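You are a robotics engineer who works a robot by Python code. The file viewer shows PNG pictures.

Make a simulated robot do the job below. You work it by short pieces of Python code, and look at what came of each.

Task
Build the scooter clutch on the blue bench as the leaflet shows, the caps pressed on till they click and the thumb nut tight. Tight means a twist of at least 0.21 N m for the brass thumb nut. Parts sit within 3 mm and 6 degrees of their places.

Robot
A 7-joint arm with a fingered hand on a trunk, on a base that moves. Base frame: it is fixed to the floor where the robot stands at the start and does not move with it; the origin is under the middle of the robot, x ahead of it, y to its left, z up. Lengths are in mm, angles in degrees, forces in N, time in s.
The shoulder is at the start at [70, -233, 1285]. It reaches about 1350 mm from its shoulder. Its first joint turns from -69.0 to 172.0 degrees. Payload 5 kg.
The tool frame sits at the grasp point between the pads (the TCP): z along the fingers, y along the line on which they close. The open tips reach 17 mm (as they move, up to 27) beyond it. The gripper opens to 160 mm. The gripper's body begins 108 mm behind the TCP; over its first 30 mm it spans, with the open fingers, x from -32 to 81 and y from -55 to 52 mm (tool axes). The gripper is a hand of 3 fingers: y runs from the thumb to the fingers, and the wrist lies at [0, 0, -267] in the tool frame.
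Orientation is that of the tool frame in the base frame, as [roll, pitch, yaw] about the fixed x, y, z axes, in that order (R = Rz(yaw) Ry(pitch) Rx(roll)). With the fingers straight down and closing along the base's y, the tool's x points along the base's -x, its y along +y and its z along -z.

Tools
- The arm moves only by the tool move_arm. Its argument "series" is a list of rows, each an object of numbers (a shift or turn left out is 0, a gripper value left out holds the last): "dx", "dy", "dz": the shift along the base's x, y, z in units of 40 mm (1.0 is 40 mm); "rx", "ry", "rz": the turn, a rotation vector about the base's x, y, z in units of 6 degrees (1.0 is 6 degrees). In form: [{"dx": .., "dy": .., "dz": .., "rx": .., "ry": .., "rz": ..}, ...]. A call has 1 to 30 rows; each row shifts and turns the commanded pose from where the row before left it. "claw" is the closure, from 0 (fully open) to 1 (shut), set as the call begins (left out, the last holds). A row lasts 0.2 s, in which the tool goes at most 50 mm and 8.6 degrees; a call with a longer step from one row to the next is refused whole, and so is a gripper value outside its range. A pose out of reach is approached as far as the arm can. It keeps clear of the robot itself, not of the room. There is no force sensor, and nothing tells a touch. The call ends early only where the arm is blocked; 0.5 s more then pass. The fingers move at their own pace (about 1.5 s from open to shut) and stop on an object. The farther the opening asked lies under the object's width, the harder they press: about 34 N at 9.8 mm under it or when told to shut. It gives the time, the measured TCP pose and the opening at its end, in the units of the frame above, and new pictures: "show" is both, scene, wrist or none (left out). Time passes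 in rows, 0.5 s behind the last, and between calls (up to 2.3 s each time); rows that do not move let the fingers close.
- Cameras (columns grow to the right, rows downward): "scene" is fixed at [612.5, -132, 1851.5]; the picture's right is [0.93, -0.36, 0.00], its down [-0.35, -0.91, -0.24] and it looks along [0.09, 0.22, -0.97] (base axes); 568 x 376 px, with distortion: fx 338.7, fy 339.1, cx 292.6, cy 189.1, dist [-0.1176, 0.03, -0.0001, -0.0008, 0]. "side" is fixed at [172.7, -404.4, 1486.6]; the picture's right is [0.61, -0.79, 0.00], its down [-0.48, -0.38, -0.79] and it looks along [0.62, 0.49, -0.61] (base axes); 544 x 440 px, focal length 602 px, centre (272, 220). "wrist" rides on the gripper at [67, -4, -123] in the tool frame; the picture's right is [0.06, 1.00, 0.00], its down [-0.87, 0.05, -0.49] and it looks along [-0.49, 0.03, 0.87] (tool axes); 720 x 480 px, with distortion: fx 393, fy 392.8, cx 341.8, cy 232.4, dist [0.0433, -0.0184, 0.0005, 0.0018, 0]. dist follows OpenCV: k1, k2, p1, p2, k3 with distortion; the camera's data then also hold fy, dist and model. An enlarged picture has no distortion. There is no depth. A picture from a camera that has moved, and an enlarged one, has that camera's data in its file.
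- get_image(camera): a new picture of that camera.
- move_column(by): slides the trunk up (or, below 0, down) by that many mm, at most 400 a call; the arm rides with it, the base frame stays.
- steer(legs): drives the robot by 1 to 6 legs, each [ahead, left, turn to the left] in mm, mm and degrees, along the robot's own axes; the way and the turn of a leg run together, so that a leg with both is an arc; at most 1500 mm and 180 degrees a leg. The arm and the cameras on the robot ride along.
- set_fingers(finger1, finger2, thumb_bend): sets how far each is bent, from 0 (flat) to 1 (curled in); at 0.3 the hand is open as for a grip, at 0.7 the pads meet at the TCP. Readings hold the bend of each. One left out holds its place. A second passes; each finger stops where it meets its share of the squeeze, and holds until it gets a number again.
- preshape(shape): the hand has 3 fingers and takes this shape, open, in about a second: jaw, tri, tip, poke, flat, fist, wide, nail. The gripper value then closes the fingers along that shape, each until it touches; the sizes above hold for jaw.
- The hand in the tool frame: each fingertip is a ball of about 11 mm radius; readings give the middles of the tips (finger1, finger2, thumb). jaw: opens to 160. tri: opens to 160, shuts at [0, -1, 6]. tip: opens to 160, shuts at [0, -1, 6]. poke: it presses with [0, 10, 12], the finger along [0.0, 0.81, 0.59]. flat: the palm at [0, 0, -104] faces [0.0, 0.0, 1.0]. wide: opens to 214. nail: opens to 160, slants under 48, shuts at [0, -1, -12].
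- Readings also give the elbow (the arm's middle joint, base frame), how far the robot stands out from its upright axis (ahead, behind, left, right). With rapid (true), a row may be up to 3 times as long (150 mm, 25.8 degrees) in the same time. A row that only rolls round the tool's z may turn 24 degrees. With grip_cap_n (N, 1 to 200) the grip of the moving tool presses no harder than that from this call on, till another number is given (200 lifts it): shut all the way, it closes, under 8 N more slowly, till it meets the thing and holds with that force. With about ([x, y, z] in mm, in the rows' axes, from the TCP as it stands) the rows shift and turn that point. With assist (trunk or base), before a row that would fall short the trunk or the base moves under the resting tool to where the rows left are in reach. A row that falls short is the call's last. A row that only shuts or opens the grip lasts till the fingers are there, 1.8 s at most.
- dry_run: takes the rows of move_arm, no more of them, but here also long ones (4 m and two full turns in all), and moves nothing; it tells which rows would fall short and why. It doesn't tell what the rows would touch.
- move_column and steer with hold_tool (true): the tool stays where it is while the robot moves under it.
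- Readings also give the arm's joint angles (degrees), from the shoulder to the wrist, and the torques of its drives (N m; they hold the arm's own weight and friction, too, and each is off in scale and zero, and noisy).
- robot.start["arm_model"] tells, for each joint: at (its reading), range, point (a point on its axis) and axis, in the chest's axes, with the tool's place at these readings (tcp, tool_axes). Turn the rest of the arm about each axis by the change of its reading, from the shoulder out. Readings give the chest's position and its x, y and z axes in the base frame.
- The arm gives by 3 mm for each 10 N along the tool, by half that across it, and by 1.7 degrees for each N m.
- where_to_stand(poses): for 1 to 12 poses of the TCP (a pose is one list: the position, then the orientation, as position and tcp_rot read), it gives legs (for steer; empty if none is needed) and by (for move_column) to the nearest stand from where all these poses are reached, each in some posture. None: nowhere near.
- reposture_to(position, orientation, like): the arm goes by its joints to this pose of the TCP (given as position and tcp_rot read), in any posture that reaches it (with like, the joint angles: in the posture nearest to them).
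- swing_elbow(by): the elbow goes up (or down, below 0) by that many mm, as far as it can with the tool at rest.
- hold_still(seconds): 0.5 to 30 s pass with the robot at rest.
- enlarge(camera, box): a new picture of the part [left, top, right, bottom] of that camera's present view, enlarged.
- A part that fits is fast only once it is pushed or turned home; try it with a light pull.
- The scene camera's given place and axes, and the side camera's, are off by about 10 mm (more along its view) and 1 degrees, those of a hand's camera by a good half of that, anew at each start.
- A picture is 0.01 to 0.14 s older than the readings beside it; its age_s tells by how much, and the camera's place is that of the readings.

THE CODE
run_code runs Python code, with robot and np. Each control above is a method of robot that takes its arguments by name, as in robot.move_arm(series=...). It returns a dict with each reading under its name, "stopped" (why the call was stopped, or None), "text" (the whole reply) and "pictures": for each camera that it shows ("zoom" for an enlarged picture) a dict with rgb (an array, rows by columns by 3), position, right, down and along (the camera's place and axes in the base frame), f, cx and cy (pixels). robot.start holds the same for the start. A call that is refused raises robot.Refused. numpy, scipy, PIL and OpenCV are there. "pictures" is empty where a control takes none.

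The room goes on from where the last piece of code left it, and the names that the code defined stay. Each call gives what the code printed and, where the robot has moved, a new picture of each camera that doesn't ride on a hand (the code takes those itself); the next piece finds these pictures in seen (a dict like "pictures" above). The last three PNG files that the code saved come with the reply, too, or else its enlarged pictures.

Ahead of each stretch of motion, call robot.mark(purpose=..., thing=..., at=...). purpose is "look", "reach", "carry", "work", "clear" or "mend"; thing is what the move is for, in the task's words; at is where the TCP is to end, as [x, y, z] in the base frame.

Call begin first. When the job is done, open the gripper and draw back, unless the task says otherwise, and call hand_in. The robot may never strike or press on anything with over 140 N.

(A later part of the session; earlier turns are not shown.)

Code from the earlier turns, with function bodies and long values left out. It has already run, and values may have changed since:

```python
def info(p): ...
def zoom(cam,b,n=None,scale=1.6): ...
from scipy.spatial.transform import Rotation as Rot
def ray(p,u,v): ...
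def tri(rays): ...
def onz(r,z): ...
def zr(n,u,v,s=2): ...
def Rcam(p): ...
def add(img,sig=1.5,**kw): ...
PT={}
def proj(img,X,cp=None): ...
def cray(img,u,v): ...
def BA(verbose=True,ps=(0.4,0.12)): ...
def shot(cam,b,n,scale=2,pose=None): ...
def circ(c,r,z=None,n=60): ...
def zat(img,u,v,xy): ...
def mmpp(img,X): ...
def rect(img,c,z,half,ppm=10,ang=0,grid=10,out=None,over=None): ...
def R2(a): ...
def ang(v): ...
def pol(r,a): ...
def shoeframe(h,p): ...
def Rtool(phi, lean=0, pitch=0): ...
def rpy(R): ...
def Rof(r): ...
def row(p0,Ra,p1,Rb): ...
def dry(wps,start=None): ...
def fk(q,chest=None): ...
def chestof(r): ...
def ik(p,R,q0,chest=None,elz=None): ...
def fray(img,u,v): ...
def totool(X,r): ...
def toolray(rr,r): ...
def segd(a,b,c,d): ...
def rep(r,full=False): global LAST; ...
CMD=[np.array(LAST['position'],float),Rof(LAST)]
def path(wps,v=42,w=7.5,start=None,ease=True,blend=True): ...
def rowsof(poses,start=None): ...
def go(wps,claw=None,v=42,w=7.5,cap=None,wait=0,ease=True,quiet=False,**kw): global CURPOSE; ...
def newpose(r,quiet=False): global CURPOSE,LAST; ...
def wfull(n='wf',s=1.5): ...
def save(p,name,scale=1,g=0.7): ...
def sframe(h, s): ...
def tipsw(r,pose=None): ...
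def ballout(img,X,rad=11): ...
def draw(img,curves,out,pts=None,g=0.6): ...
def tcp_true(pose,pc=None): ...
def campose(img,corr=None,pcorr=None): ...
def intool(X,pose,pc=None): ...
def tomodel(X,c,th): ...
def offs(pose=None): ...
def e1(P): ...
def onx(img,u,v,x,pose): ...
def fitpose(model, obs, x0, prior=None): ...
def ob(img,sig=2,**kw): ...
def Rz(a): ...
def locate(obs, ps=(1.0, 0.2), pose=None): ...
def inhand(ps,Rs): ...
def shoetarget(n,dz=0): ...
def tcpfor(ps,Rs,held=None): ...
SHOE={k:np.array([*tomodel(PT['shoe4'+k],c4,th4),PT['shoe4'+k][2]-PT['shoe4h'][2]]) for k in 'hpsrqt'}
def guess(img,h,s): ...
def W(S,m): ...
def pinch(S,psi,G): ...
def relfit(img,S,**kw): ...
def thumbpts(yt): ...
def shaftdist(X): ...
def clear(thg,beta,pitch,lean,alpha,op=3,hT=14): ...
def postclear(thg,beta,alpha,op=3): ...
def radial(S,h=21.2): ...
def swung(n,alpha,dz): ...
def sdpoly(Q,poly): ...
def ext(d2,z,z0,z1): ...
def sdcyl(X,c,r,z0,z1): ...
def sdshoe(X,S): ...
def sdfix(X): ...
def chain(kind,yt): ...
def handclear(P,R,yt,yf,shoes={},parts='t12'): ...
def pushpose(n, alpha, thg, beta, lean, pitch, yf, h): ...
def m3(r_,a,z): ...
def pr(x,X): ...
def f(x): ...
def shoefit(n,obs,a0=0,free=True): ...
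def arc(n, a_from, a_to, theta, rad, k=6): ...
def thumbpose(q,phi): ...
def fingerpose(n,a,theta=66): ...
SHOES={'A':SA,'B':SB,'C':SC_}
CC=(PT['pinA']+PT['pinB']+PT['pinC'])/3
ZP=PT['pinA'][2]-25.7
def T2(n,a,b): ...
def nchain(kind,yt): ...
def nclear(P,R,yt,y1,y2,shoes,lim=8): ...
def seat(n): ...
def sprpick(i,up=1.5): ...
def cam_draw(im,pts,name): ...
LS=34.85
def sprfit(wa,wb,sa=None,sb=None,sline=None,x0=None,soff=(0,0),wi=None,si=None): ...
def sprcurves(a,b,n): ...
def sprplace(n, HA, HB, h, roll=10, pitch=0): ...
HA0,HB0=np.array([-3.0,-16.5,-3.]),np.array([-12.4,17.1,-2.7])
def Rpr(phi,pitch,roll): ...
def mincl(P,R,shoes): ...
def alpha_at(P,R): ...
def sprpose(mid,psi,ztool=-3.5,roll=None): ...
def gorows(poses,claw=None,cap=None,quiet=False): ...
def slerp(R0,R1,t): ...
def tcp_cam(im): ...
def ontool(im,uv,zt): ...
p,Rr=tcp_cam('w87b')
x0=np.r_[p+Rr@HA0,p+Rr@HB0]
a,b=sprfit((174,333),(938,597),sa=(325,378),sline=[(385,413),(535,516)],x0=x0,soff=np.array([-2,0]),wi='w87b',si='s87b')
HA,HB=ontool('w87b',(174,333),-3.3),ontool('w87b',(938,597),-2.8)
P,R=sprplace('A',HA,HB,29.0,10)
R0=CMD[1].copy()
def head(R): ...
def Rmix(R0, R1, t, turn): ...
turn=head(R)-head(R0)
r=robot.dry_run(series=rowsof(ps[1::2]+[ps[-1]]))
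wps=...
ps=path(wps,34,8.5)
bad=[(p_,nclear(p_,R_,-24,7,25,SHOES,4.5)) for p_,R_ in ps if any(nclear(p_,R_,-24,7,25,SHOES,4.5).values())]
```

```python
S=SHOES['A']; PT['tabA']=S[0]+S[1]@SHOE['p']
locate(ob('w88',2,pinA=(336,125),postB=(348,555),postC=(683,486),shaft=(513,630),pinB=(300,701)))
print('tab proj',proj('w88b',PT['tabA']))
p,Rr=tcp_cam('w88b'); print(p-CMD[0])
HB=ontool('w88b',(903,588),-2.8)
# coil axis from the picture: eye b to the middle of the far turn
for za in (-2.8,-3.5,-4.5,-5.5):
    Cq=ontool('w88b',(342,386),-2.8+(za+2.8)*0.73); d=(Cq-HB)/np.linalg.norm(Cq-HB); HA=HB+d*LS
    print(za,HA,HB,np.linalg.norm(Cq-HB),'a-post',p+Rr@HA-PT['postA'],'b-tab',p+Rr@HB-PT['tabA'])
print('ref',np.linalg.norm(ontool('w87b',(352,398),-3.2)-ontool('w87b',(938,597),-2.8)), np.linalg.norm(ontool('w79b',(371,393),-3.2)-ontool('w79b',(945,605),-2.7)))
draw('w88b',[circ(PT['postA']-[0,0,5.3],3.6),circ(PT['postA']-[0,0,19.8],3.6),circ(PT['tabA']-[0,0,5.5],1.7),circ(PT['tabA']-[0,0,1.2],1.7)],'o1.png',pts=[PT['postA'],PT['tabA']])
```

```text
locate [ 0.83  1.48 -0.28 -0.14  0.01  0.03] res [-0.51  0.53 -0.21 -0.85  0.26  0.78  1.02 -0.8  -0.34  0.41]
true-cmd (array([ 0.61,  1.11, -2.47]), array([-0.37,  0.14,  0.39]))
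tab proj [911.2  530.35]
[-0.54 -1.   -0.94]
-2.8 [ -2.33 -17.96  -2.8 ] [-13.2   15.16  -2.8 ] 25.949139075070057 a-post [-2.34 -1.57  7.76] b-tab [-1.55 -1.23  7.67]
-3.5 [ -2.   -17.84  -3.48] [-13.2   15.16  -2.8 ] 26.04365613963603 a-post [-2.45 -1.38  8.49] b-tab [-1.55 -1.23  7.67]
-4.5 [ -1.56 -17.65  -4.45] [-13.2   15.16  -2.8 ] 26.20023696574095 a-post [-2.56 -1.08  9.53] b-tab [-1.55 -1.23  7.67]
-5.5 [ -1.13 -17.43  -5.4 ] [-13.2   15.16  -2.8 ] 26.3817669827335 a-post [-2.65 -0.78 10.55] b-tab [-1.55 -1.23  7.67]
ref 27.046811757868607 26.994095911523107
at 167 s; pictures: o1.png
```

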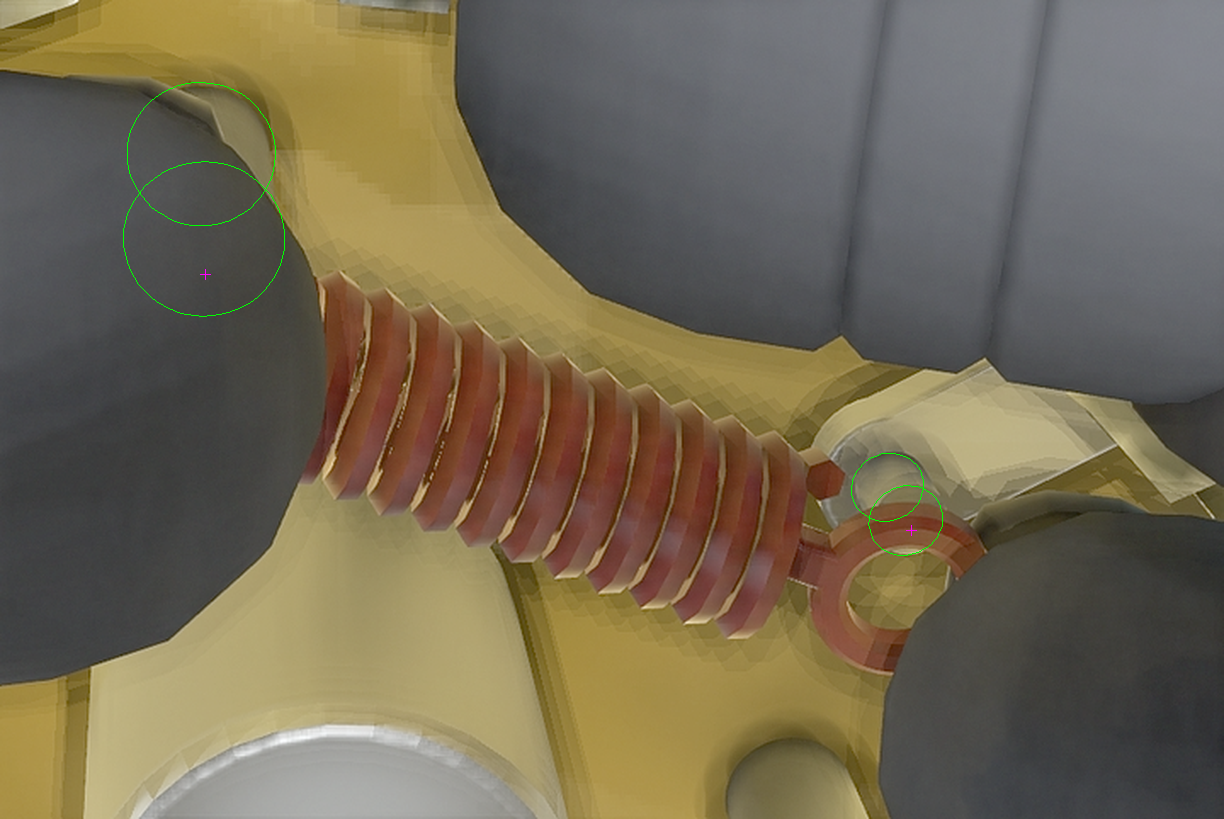

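```python
HA=np.array([-1.56,-17.65,-4.45]); HB=np.array([-13.2,15.16,-2.8])
def placeb(hb,pitch,roll,dyaw=0):
    P,R=sprplace('A',HA,HB,20,roll,pitch); R=Rz(dyaw)@R
    return np.array([*PT['tabA'][:2],ZP+hb])-R@HB,R
for hb in (19.2,18.4):
  for pitch in (5,7,9,11):
    for roll in (10,5):
        P,R=placeb(hb,pitch,roll)
        ha=(P+R@HA)[2]-ZP; nail=(P+R@np.array([-1.5,-15.5,-0.3]))[2]-ZP
        print(hb,pitch,roll,'ha %.1f nail %.1f'%(ha,nail),nclear(P,R,-21.8,3.9,24,SHOES,1.5),'| open',nclear(P,R,-29,28,28,SHOES,1.0))
```

```text
19.2 5 10 ha 22.2 nail 18.2 {'t': {'post': -1.0}, '1': {}, '2': {'pin': 1.5, 'shoeA': 0.4}} | open {'t': {'pin': 1.0}, '1': {}, '2': {'shoeA': 0.3}}
19.2 5 5 ha 22.2 nail 18.1 {'t': {'post': -0.8}, '1': {'shoeA': 1.2}, '2': {'shoeA': 0.4}} | open {'t': {'pin': 0.6}, '1': {}, '2': {'shoeA': 0.0}}
19.2 7 10 ha 23.4 nail 19.4 {'t': {'post': -0.6}, '1': {}, '2': {'pin': 1.0, 'shoeA': 0.4}} | open {'t': {}, '1': {}, '2': {'pin': 0.8, 'shoeA': -0.2}}
19.2 7 5 ha 23.4 nail 19.2 {'t': {'post': -0.6}, '1': {}, '2': {'shoeA': 0.4}} | open {'t': {}, '1': {}, '2': {'shoeA': -0.4}}
19.2 9 10 ha 24.7 nail 20.5 {'t': {'post': -0.0}, '1': {}, '2': {'pin': 0.6, 'shoeA': 0.4}} | open {'t': {}, '1': {}, '2': {'pin': 0.4, 'shoeA': -0.6}}
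19.2 9 5 ha 24.7 nail 20.4 {'t': {'post': 0.0}, '1': {}, '2': {'shoeA': 0.1}} | open {'t': {}, '1': {}, '2': {'shoeA': -0.9}}
19.2 11 10 ha 25.9 nail 21.6 {'t': {'post': 1.1}, '1': {}, '2': {'pin': 0.1, 'shoeA': 0.1}} | open {'t': {}, '1': {}, '2': {'pin': 0.1, 'shoeA': -1.1}}
19.2 11 5 ha 25.9 nail 21.5 {'t': {'post': 1.1}, '1': {}, '2': {'pin': 1.2, 'shoeA': -0.3}} | open {'t': {}, '1': {}, '2': {'shoeA': -1.4}}
18.4 5 10 ha 21.4 nail 17.4 {'t': {'post': -1.1}, '1': {}, '2': {'pin': 1.1, 'shoeA': -0.1}} | open {'t': {'pin': 0.7}, '1': {}, '2': {'pin': 0.9, 'shoeA': -0.5}}
18.4 5 5 ha 21.4 nail 17.3 {'t': {'post': -1.1, 'pin': 1.1}, '1': {'shoeA': 0.4}, '2': {'shoeA': -0.1}} | open {'t': {'pin': 0.2}, '1': {'shoeA': 0.2}, '2': {'shoeA': -0.8}}
18.4 7 10 ha 22.6 nail 18.6 {'t': {'post': -1.0}, '1': {}, '2': {'pin': 0.6, 'shoeA': -0.1}} | open {'t': {}, '1': {}, '2': {'pin': 0.5, 'shoeA': -0.9}}
18.4 7 5 ha 22.6 nail 18.4 {'t': {'post': -0.8}, '1': {'shoeA': 1.3}, '2': {'shoeA': -0.3}} | open {'t': {}, '1': {'shoeA': 0.3}, '2': {'shoeA': -1.2}}
18.4 9 10 ha 23.9 nail 19.7 {'t': {'post': -0.6}, '1': {}, '2': {'pin': 0.2, 'shoeA': -0.3}} | open {'t': {}, '1': {}, '2': {'pin': 0.2, 'shoeA': -1.4}}
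18.4 9 5 ha 23.9 nail 19.6 {'t': {'post': -0.5}, '1': {}, '2': {'pin': 1.3, 'shoeA': -0.6}} | open {'t': {}, '1': {'shoeA': 0.3}, '2': {'shoeA': -1.7}}
18.4 11 10 ha 25.1 nail 20.8 {'t': {'post': 0.3}, '1': {}, '2': {'pin': -0.2, 'shoeA': -0.7}} | open {'t': {}, '1': {}, '2': {'pin': -0.1, 'shoeA': -1.9, 'shoeC': 0.8}}
18.4 11 5 ha 25.1 nail 20.7 {'t': {'post': 0.3}, '1': {}, '2': {'pin': 0.9, 'shoeA': -1.0}} | open {'t': {}, '1': {'shoeA': 0.4}, '2': {'pin': 1.0, 'shoeA': -2.2}}
at 167 s; pictures: none, as the robot has not moved
```

```python
P,R=placeb(21.6,9,10,dyaw=-0.8)
p,Rr=tcp_cam('w88b'); o=p-CMD[0]; dRo=Rr@CMD[1].T
Pc,Rc=P-o,dRo.T@R; print(Pc-CMD[0],Rot.from_matrix(Rc@CMD[1].T).as_rotvec(degrees=True))
robot.mark(purpose='carry',thing='spring',at=[float(v) for v in P])
go([(Pc+[0,0,2.5],Rc),(Pc,Rc)],v=2.5,w=3)
shot('wrist',[200,130,530,400],'w89',1.7); shot('wrist',[290,180,430,270],'w89b',1.7); shot('side',[182,228,232,272],'s89',2)
```

```text
[ 1.5   1.15 -4.23] [-2.72  5.95  0.2 ]
t 168.7 pos [674.3, 162.9, 856.9] rot [-177.6, -11.7, 135.2] gap 11.0 stopped None
 q [85.5, 36.5, -107.8, 120.1, -67.4, -3.5, 133.6] tau [45.5, 1.1, 16.12, -1.73, 0.61, 0.51, -0.05]
 tips [[14.5, 3.9, -12.9], [-15.0, 24.0, -10.8], [0.2, -21.8, -11.6]] bend [0.77, 0.69, 0.56] elbow [726.2, -286.1, 1335.1]
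  p89 read-cmd [ 0.08  0.38 -0.25] [0.03 0.1  0.16]
at 169 s; pictures: scene, side, w89.png, w89b.png, s89.png
```

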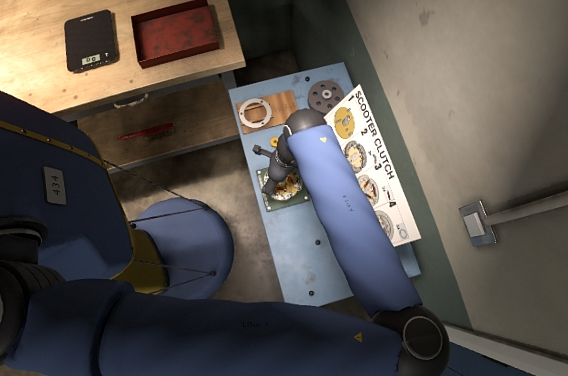

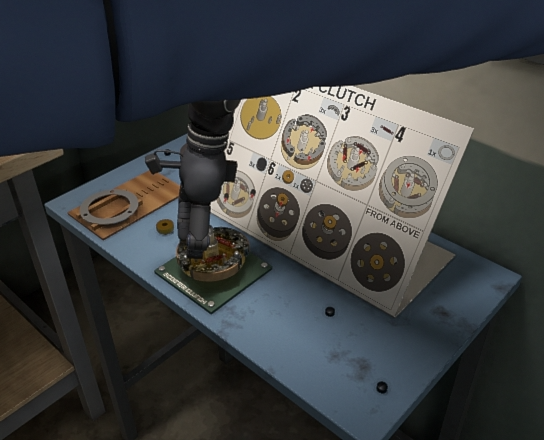

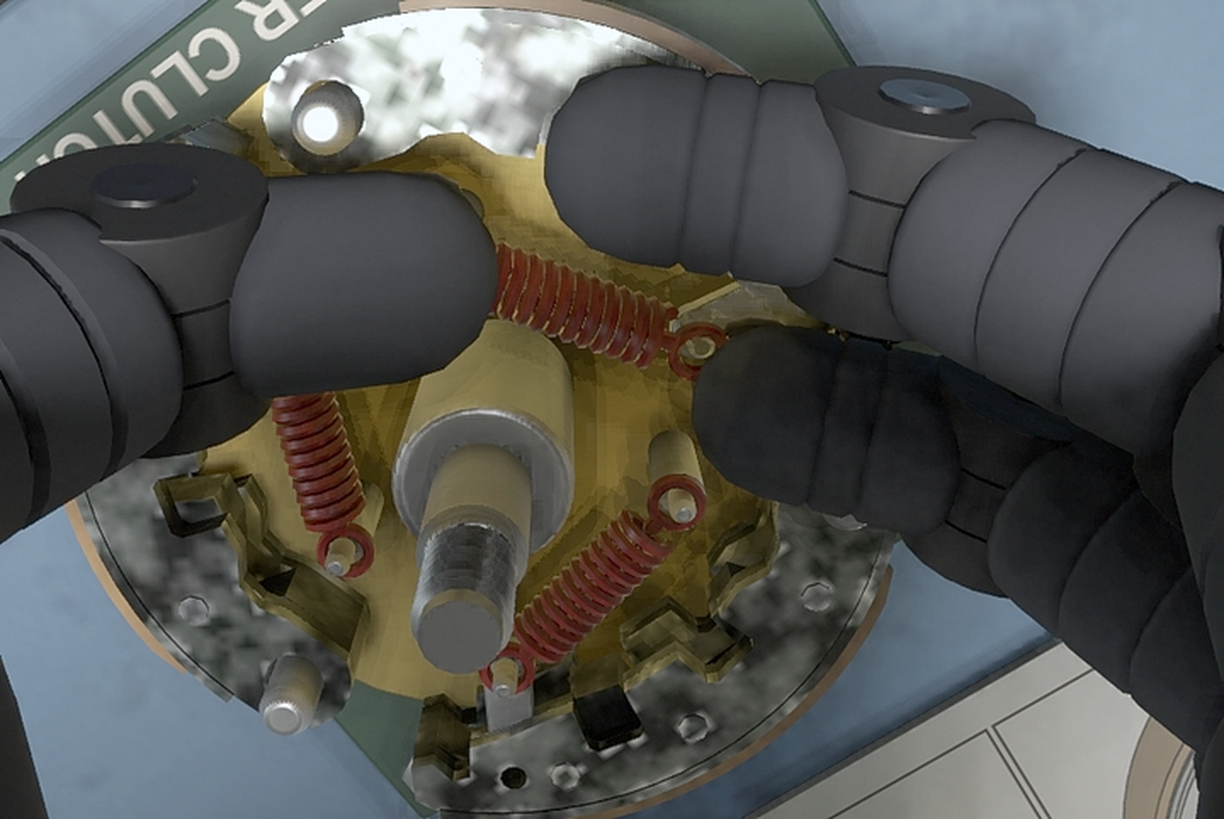

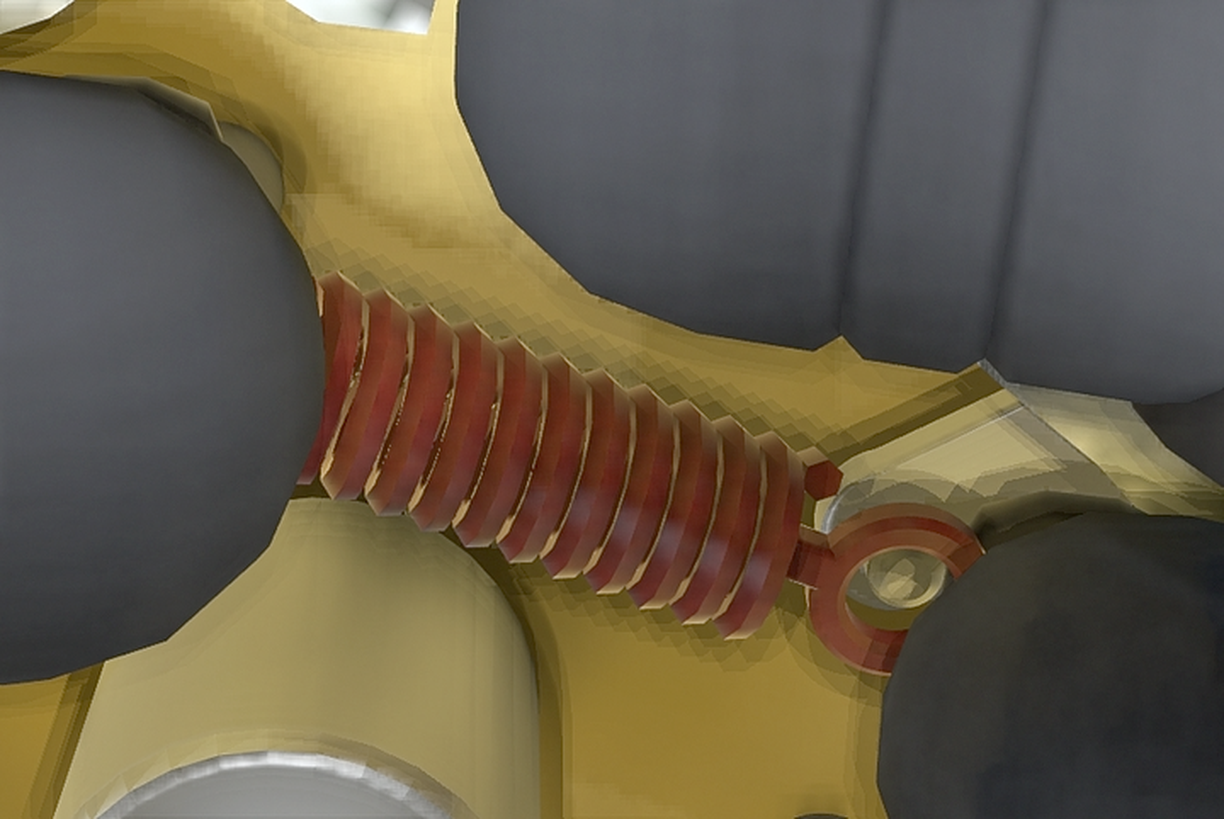

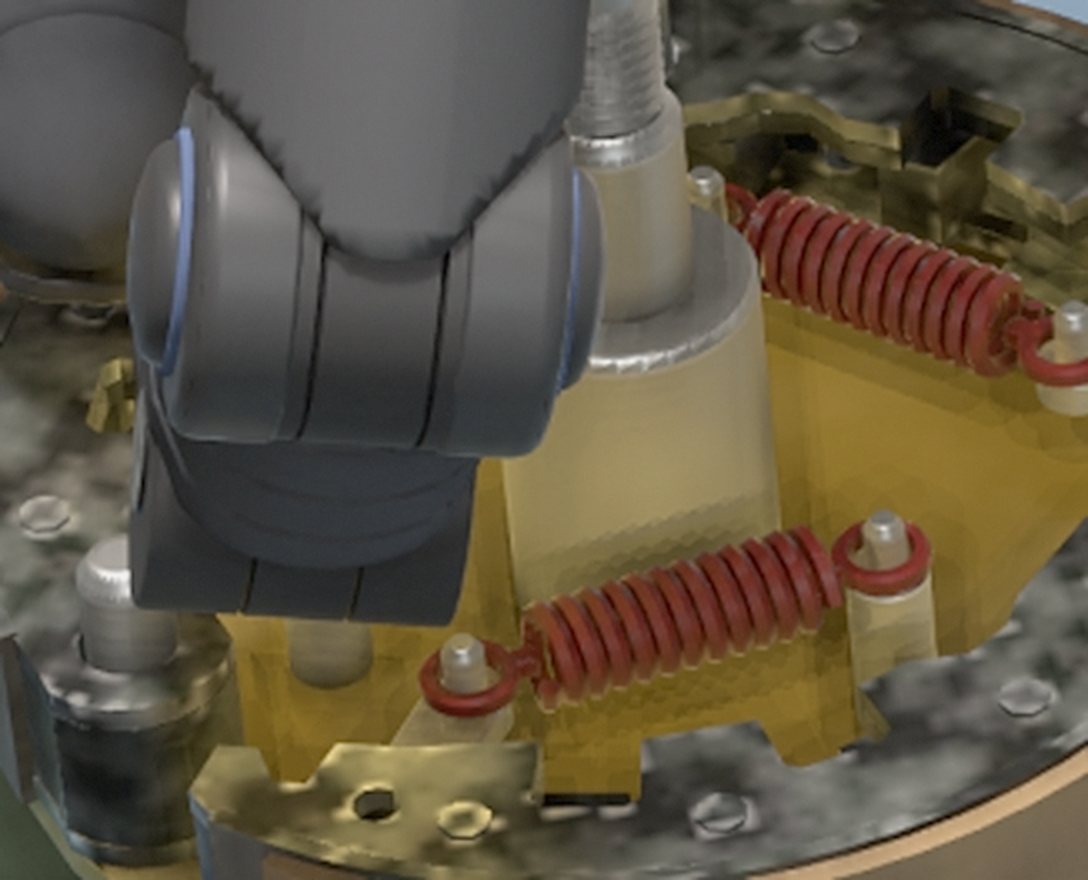

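```python
locate(ob('w89',2,pinA=(321,124),postB=(335,567),postC=(682,513),shaft=(456,638),pinB=(283,716))+ob('w89b',4,tabA=(902,580)))
p,Rr=tcp_cam('w89b'); print(p-CMD[0])
HB=ontool('w89b',(901,588),-2.8); Cq=ontool('w89b',(341,386),-4.0); d=(Cq-HB)/np.linalg.norm(Cq-HB); HA=HB+d*LS
ea,eb=p+Rr@HA-PT['postA'],p+Rr@HB-PT['tabA']
u=np.array([*pol(1,seat('A')[1]),0]); v=np.array([-u[1],u[0],0])
print('a along/outer/up',ea@u,ea@v,ea[2],' b',eb@u,eb@v,eb[2]); print('nail',(p+Rr@np.array([-1.5,-15.5,-0.3]))[2]-PT['postA'][2])
print(nclear(p,Rr,-21.8,3.9,24,SHOES,4))
```

```text
locate [-0.59  0.81 -0.06 -0.14 -0.03  0.05] res [-1.19  0.43  0.25 -0.43 -0.06  0.39  0.66 -1.01 -0.62  0.5   0.52  0.06]
true-cmd (array([-0.51,  1.19, -0.31]), array([-0.11,  0.07,  0.21]))
[-0.85 -1.15 -0.64]
a along/outer/up -0.8220017946621071 0.6850496532209612 7.290734055961821  b -0.3670390535778161 0.08480633404555643 1.6312480774257665
nail 3.1732604649927225
{'t': {'post': 2.4}, '1': {}, '2': {'pin': 1.8, 'shoeA': 0.2}}
at 169 s; pictures: none, as the robot has not moved
```

```python
go([(CMD[0]+u*0.5+[0,0,-2.9],CMD[1])],v=1.2,ease=False)
shot('wrist',[200,130,530,400],'w90',1.7); shot('wrist',[290,180,430,270],'w90b',1.7)
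```

```text
t 169.5 pos [673.5, 163.5, 852.8] rot [-177.6, -11.7, 135.2] gap 11.0 stopped None
 q [85.3, 36.4, -107.9, 119.9, -67.4, -3.7, 133.5] tau [45.1, 1.01, 16.09, -1.73, 0.58, 0.56, -0.03]
 tips [[14.5, 3.9, -12.9], [-15.0, 24.0, -10.8], [0.2, -21.8, -11.6]] bend [0.77, 0.69, 0.56] elbow [728.4, -278.9, 1334.9]
  p90 read-cmd [-1.16  0.75 -1.45] [0.03 0.1  0.16]
at 169 s; pictures: scene, side, w90.png, w90b.png
```

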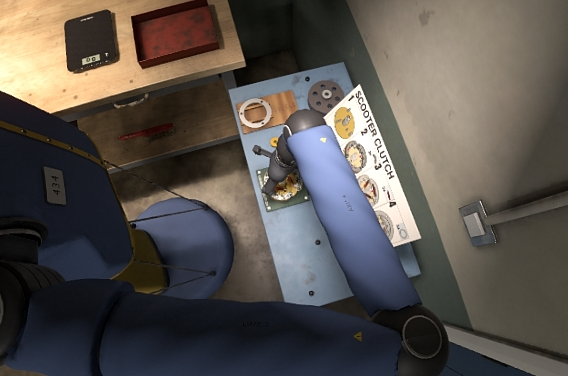

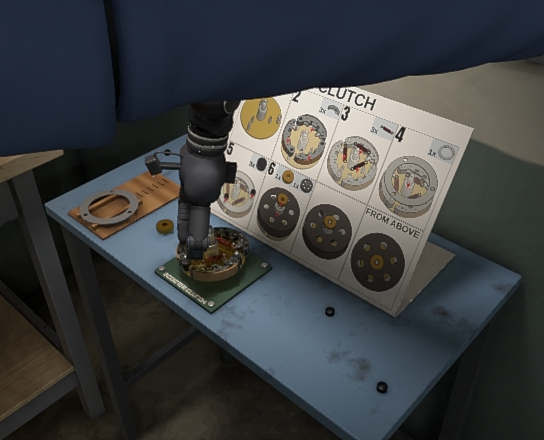

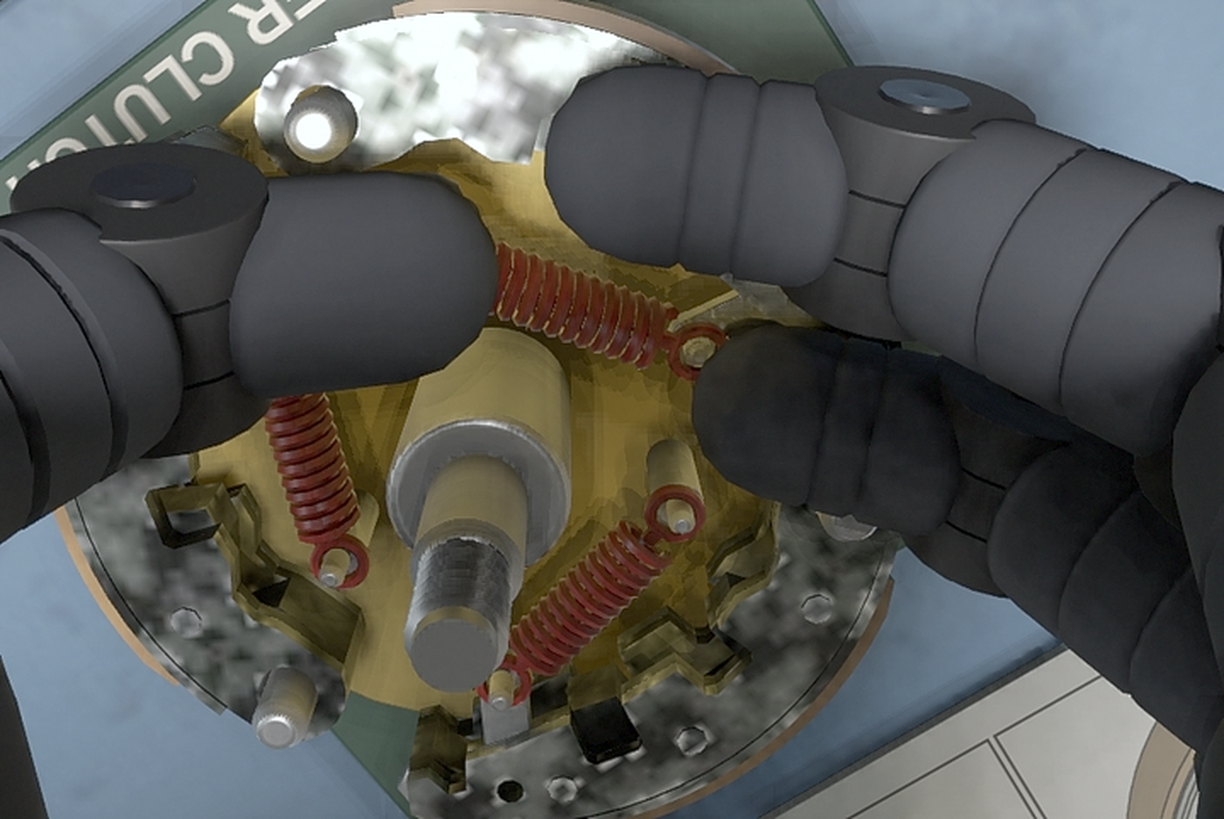

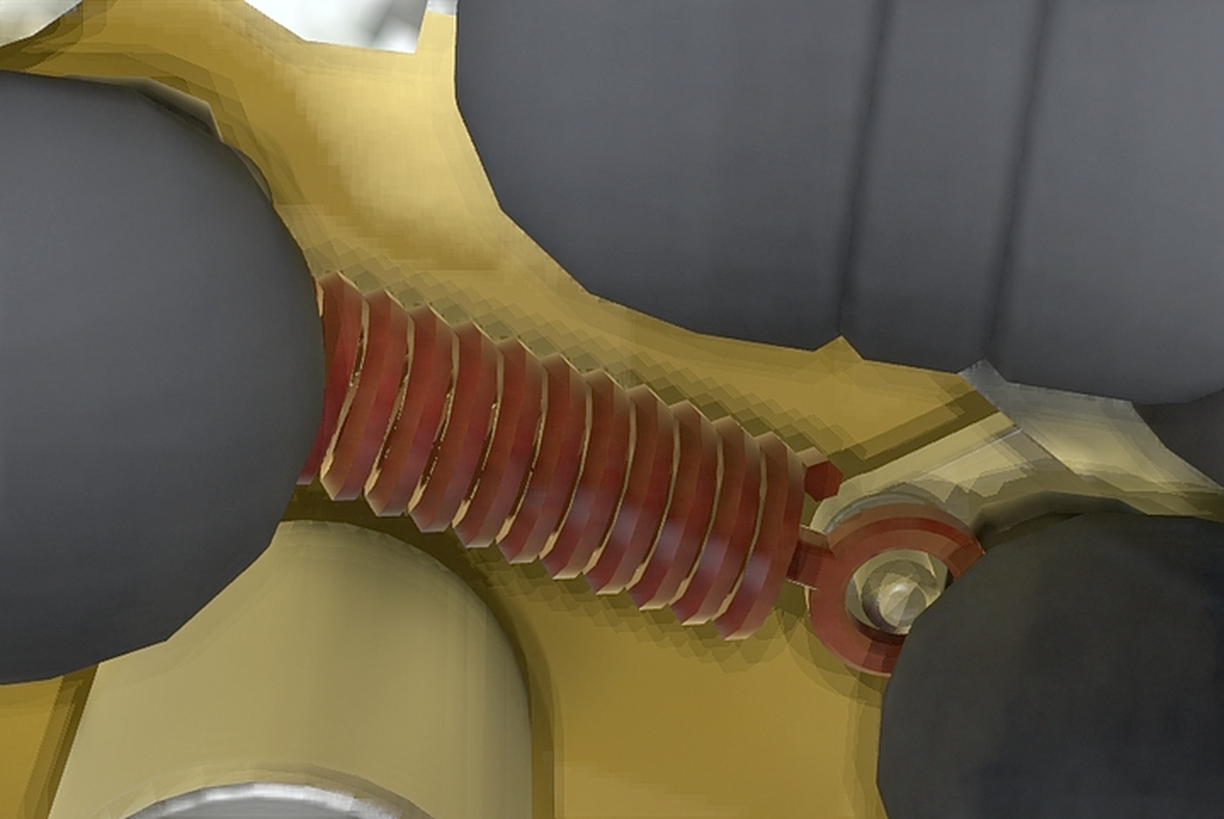

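```python
locate(ob('w90',2,pinA=(314,130),postB=(329,579),postC=(682,526),shaft=(450,657),pinB=(276,731))+ob('w90b',4,tabA=(899,604)))
p,Rr=tcp_cam('w90b'); ea,eb=p+Rr@HA-PT['postA'],p+Rr@HB-PT['tabA']
print('a along/outer/up',ea@u,ea@v,ea[2],' b',eb@u,eb@v,eb[2]); print('nail',(p+Rr@np.array([-1.5,-15.5,-0.3]))[2]-PT['postA'][2])
robot.mark(purpose='clear',thing='spring',at=[float(x) for x in CMD[0]])
go([],claw=1-29/160,wait=1)
shot('wrist',[200,130,530,400],'w91',1.7); shot('wrist',[290,180,430,270],'w91b',1.7)
```

```text
locate [-0.2  -0.05 -1.3  -0.1   0.04  0.05] res [-1.5   0.76  0.24 -0.37 -0.55 -0.45  0.86 -1.09 -0.46  0.16  0.69  0.74]
true-cmd (array([-1.36,  0.69, -2.75]), array([-0.07,  0.14,  0.21]))
a along/outer/up -0.8553619740898238 1.3122472226140218 4.65471368452404  b -0.403650294485271 0.7179724175704707 -1.0265280628980236
nail 0.5377144440369648
t 171.0 pos [673.7, 163.0, 852.9] rot [-177.7, -11.7, 135.1] gap 35.4 stopped None
 q [85.3, 36.5, -107.9, 119.9, -67.3, -3.8, 133.5] tau [44.44, 0.27, 15.94, -1.84, 0.54, 0.56, 0.06]
 tips [[14.8, 24.6, -11.6], [-14.9, 34.8, -12.0], [-0.5, -26.8, -12.7]] bend [0.68, 0.62, 0.53] elbow [727.8, -280.1, 1332.2]
  p91 read-cmd [-0.96  0.25 -1.35] [0.1  0.03 0.04]
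at 172 s; pictures: scene, side, w91.png, w91b.png
```

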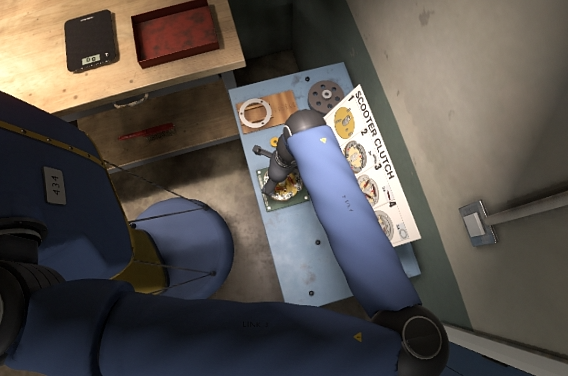

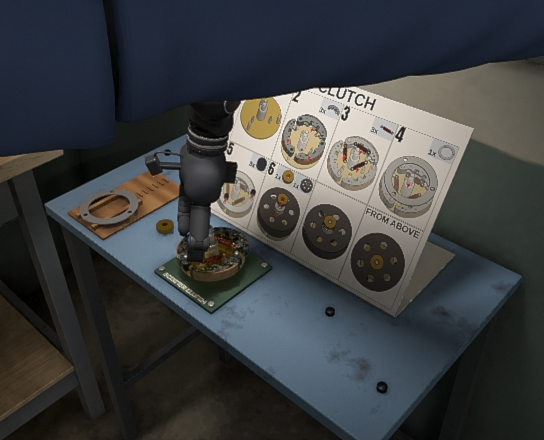

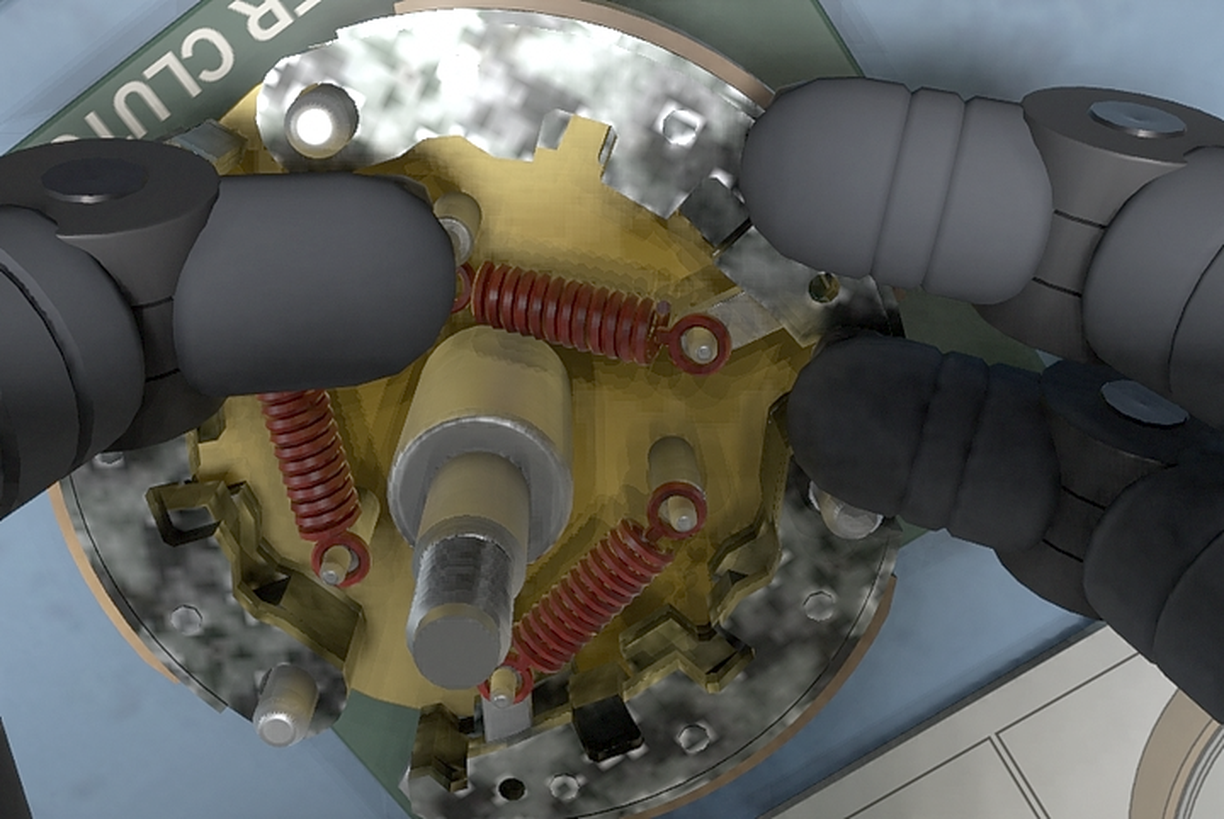

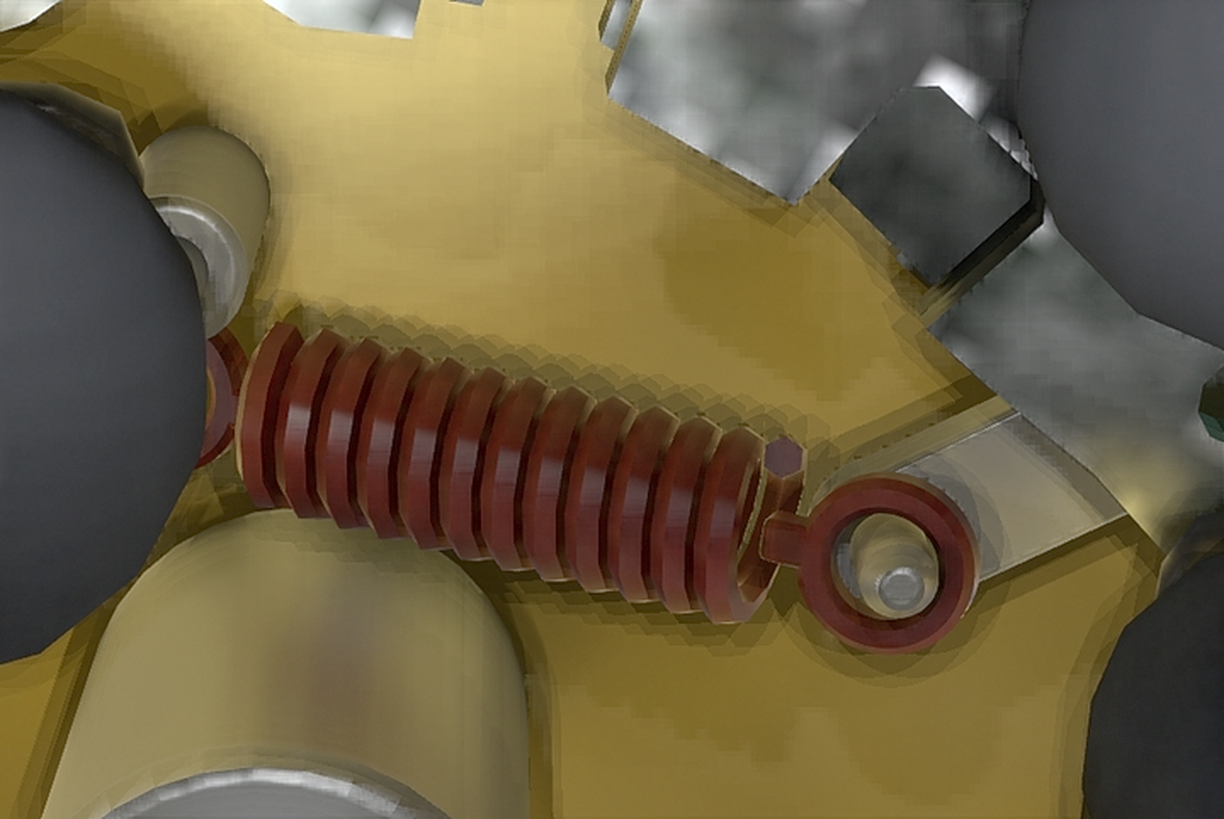

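```python
shot('side',[182,238,222,272],'s91',2); shot('scene',[262,160,312,205],'c91',2)
locate(ob('w91',2,pinA=(315,128),postB=(329,577),postC=(683,523),shaft=(452,653),pinB=(277,728))+ob('w91b',4,tabA=(899,588)))
print(proj('w91b',PT['postA']),proj('w91b',PT['postA']-[0,0,5.3]))
```

```text
locate [-0.06  0.37 -0.83 -0.01 -0.04 -0.07] res [-2.45  0.77  0.31 -0.81 -1.58 -1.    0.31 -1.6  -0.58  0.12  7.29  2.33]
true-cmd (array([-1.02,  0.61, -2.18]), array([ 0.09, -0.01, -0.03]))
[186.64 307.65] [197.57 276.55]
at 172 s; pictures: s91.png, c91.png
```

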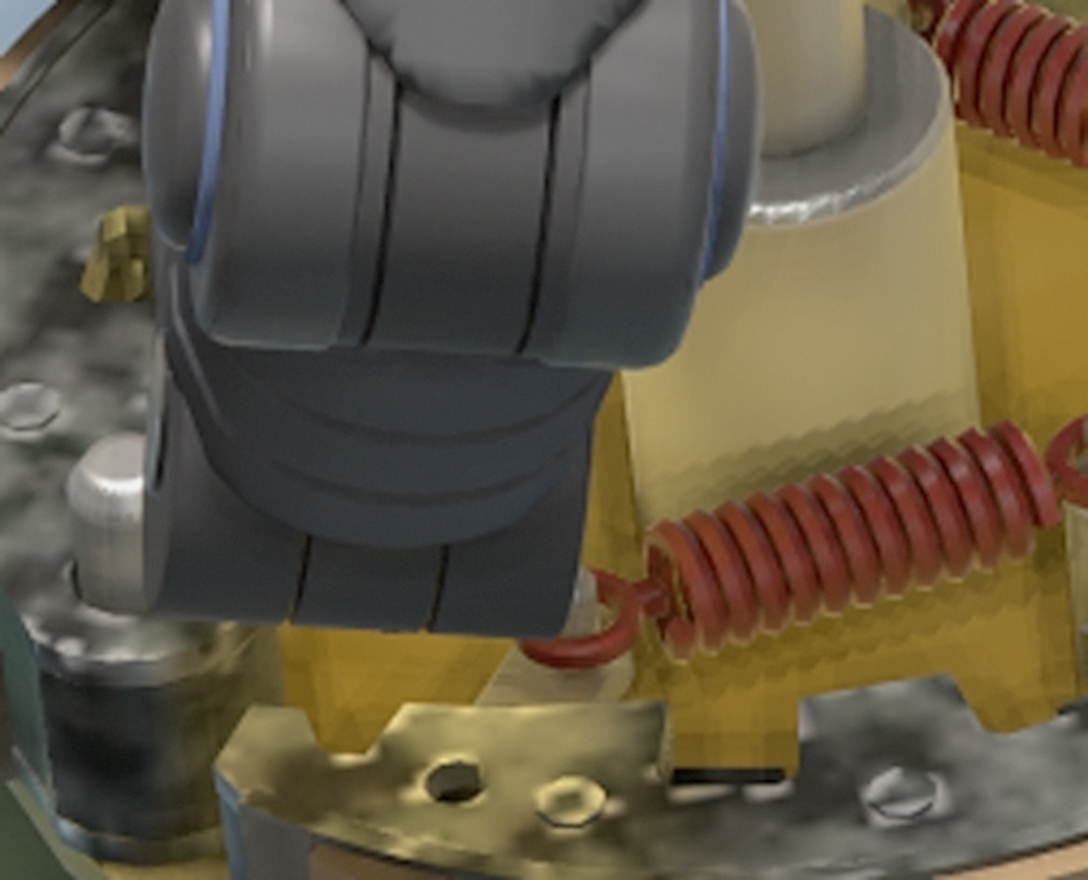

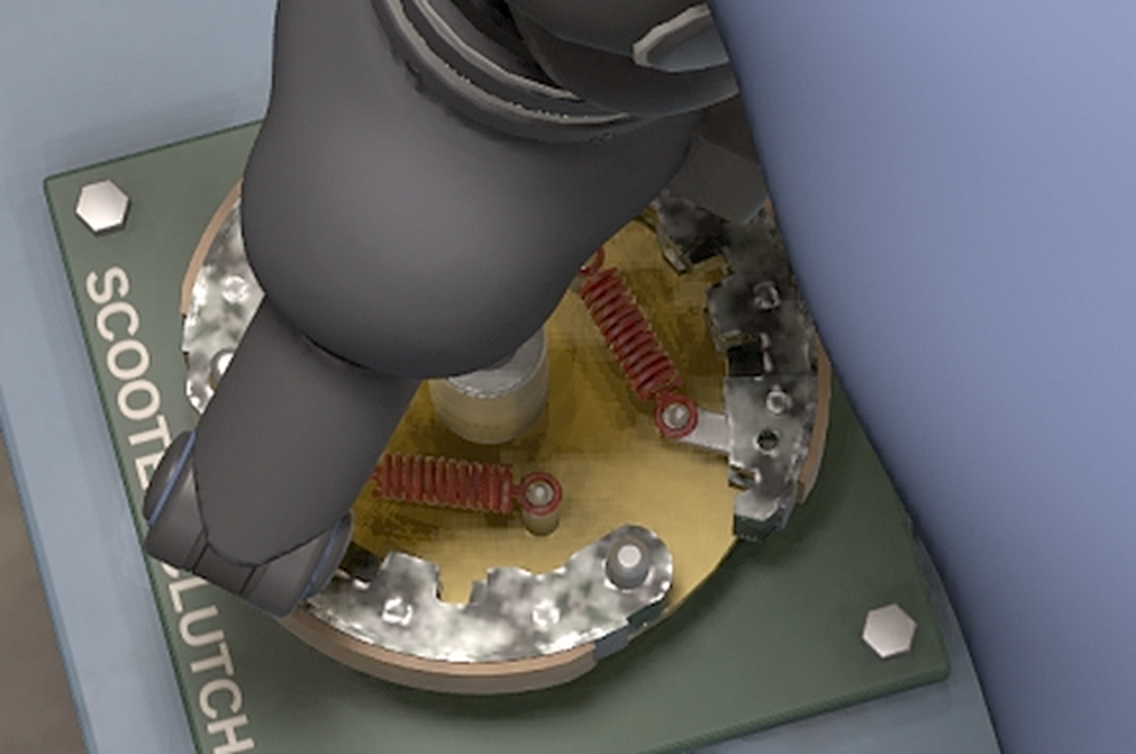

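```python
shot('wrist',[200,130,530,400],'w92',1.7); shot('wrist',[290,180,430,270],'w92b',1.7)
r=robot.dry_run(series=[dict(dz=0.1)]); print(r['text'])
```

```text
every row is in reach
fingertips at the last pose, as now bent (base frame): [[683.0, 190.0, 871.0], [708.0, 174.0, 864.0], [657.0, 142.0, 871.0]]
at 172 s; pictures: scene, side, w92.png, w92b.png
```

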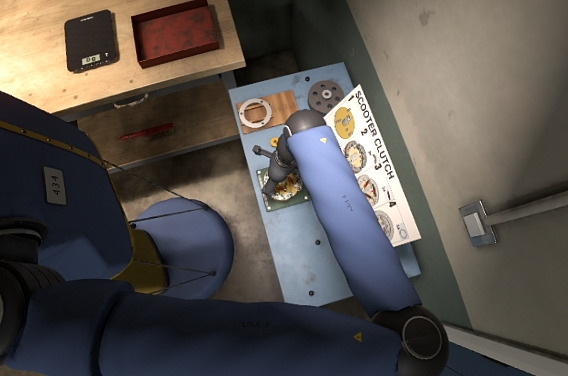

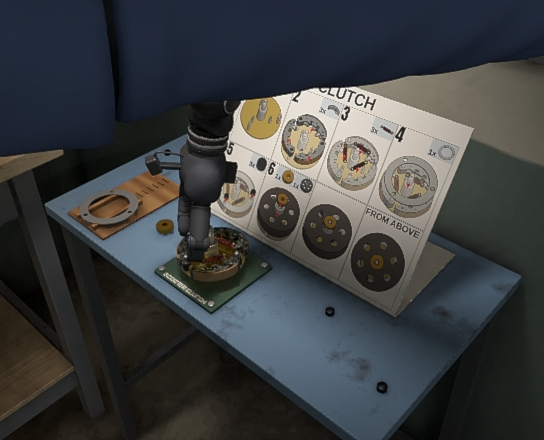

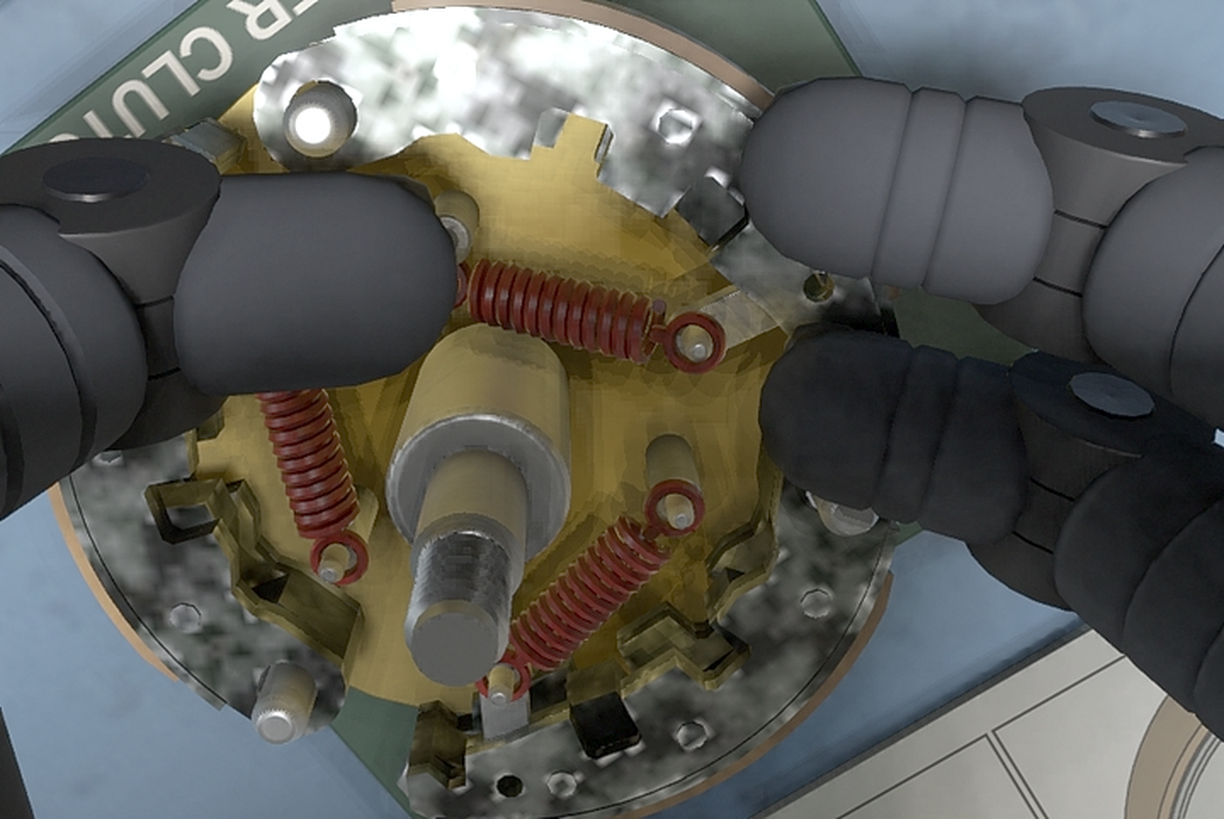

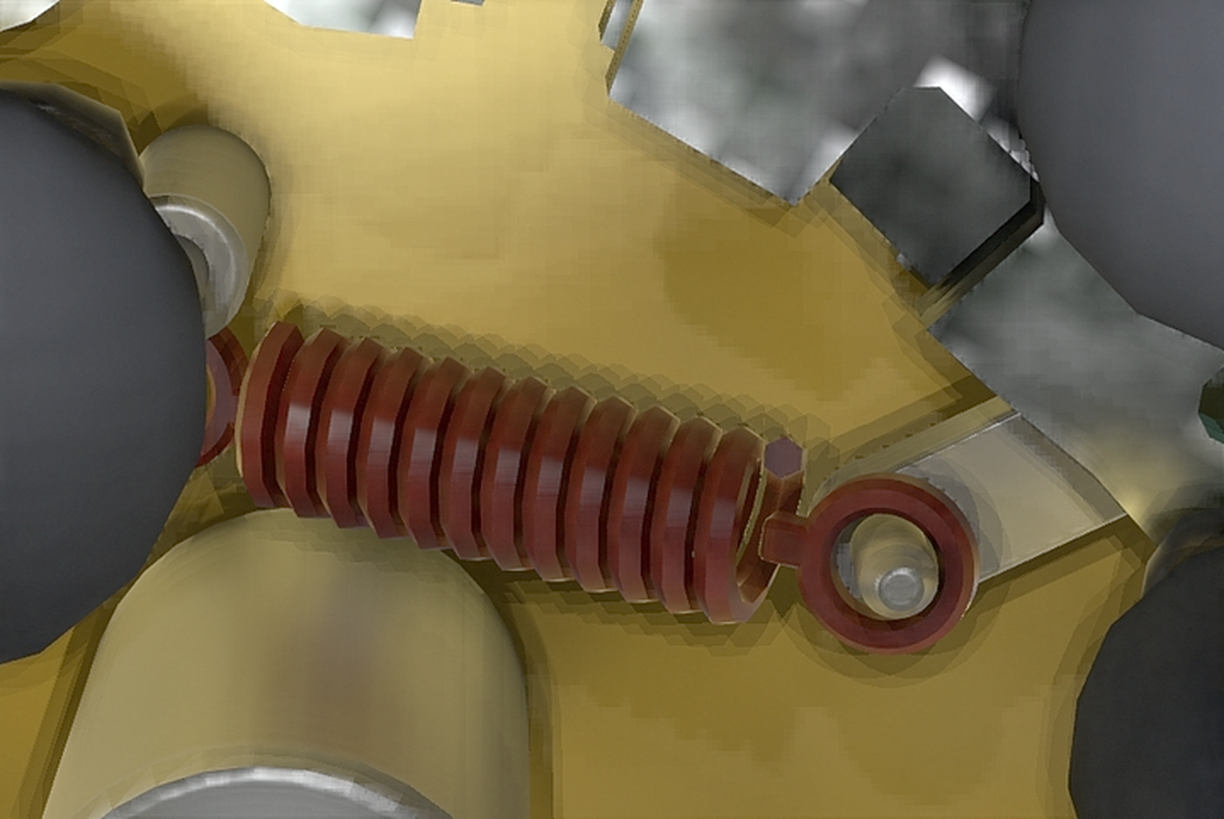

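```python
locate(ob('w92',2,pinA=(313,126),postB=(326,575),postC=(680,521),shaft=(450,651),pinB=(275,726)))
oA=ob('w92',2,p=(697,349),s=(818,287),r=(677,125))+ob('s91',3,q=(28,404),r=(88,133))
ps_,Rs_=fitpose(SHOE,oA,SHOES['A'],prior=[3,3,0.1,0.2,0.2,5]); SHOES['A']=(ps_,Rs_); print('A alpha',(ang(Rs_[:,0])-ang(PT['pinA']-CC)+180)%360-180)
PT['tabA']=onz(cray('w92b',899,588),854.3); print(PT['tabA'], ps_+Rs_@SHOE['p'],PT['postA'])
for hb in (16.5,17.5,18.5):
    b=onz(cray('w92b',888,565),ZP+hb)
    for ha in (2.2,6,10):
        a=onz(cray('w92b',166,402),ZP+ha); print(hb,ha,a[:2],b[:2],round(np.linalg.norm(a-b),2),'a-post',round(np.linalg.norm((a-PT['postA'])[:2]),1),'dir',round(ang(b-a),1))
```

```text
locate [ 0.71  1.29 -0.81 -0.15  0.01  0.16] res [-0.93  0.47  1.19 -0.37 -0.11  0.23  0.78 -0.84 -0.66  0.63]
true-cmd (array([-0.25,  1.53, -2.16]), array([-0.05,  0.04,  0.2 ]))
fit rms 0.75 max 1.65 dx [0.1  0.16 0.02 0.04 0.15 0.53] sd [0.26 0.14 0.1  0.18 0.21 0.36]
A alpha -1.8836610564785587
[693.61 163.22 854.3 ] [693.73 163.24 854.38] [663.89 147.09 853.99]
16.5 2.2 [670.11 139.66] [693.76 162.99] 36.17 a-post 9.7 dir 44.6
16.5 6 [669.51 140.69] [693.76 162.99] 34.58 a-post 8.5 dir 42.6
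16.5 10 [668.88 141.77] [693.76 162.99] 33.35 a-post 7.3 dir 40.5
17.5 2.2 [670.11 139.66] [693.42 163.13] 36.45 a-post 9.7 dir 45.2
17.5 6 [669.51 140.69] [693.42 163.13] 34.75 a-post 8.5 dir 43.2
17.5 10 [668.88 141.77] [693.42 163.13] 33.39 a-post 7.3 dir 41.0
18.5 2.2 [670.11 139.66] [693.09 163.26] 36.75 a-post 9.7 dir 45.8
18.5 6 [669.51 140.69] [693.09 163.26] 34.95 a-post 8.5 dir 43.8
18.5 10 [668.88 141.77] [693.09 163.26] 33.47 a-post 7.3 dir 41.6
at 172 s; pictures: none, as the robot has not moved
```

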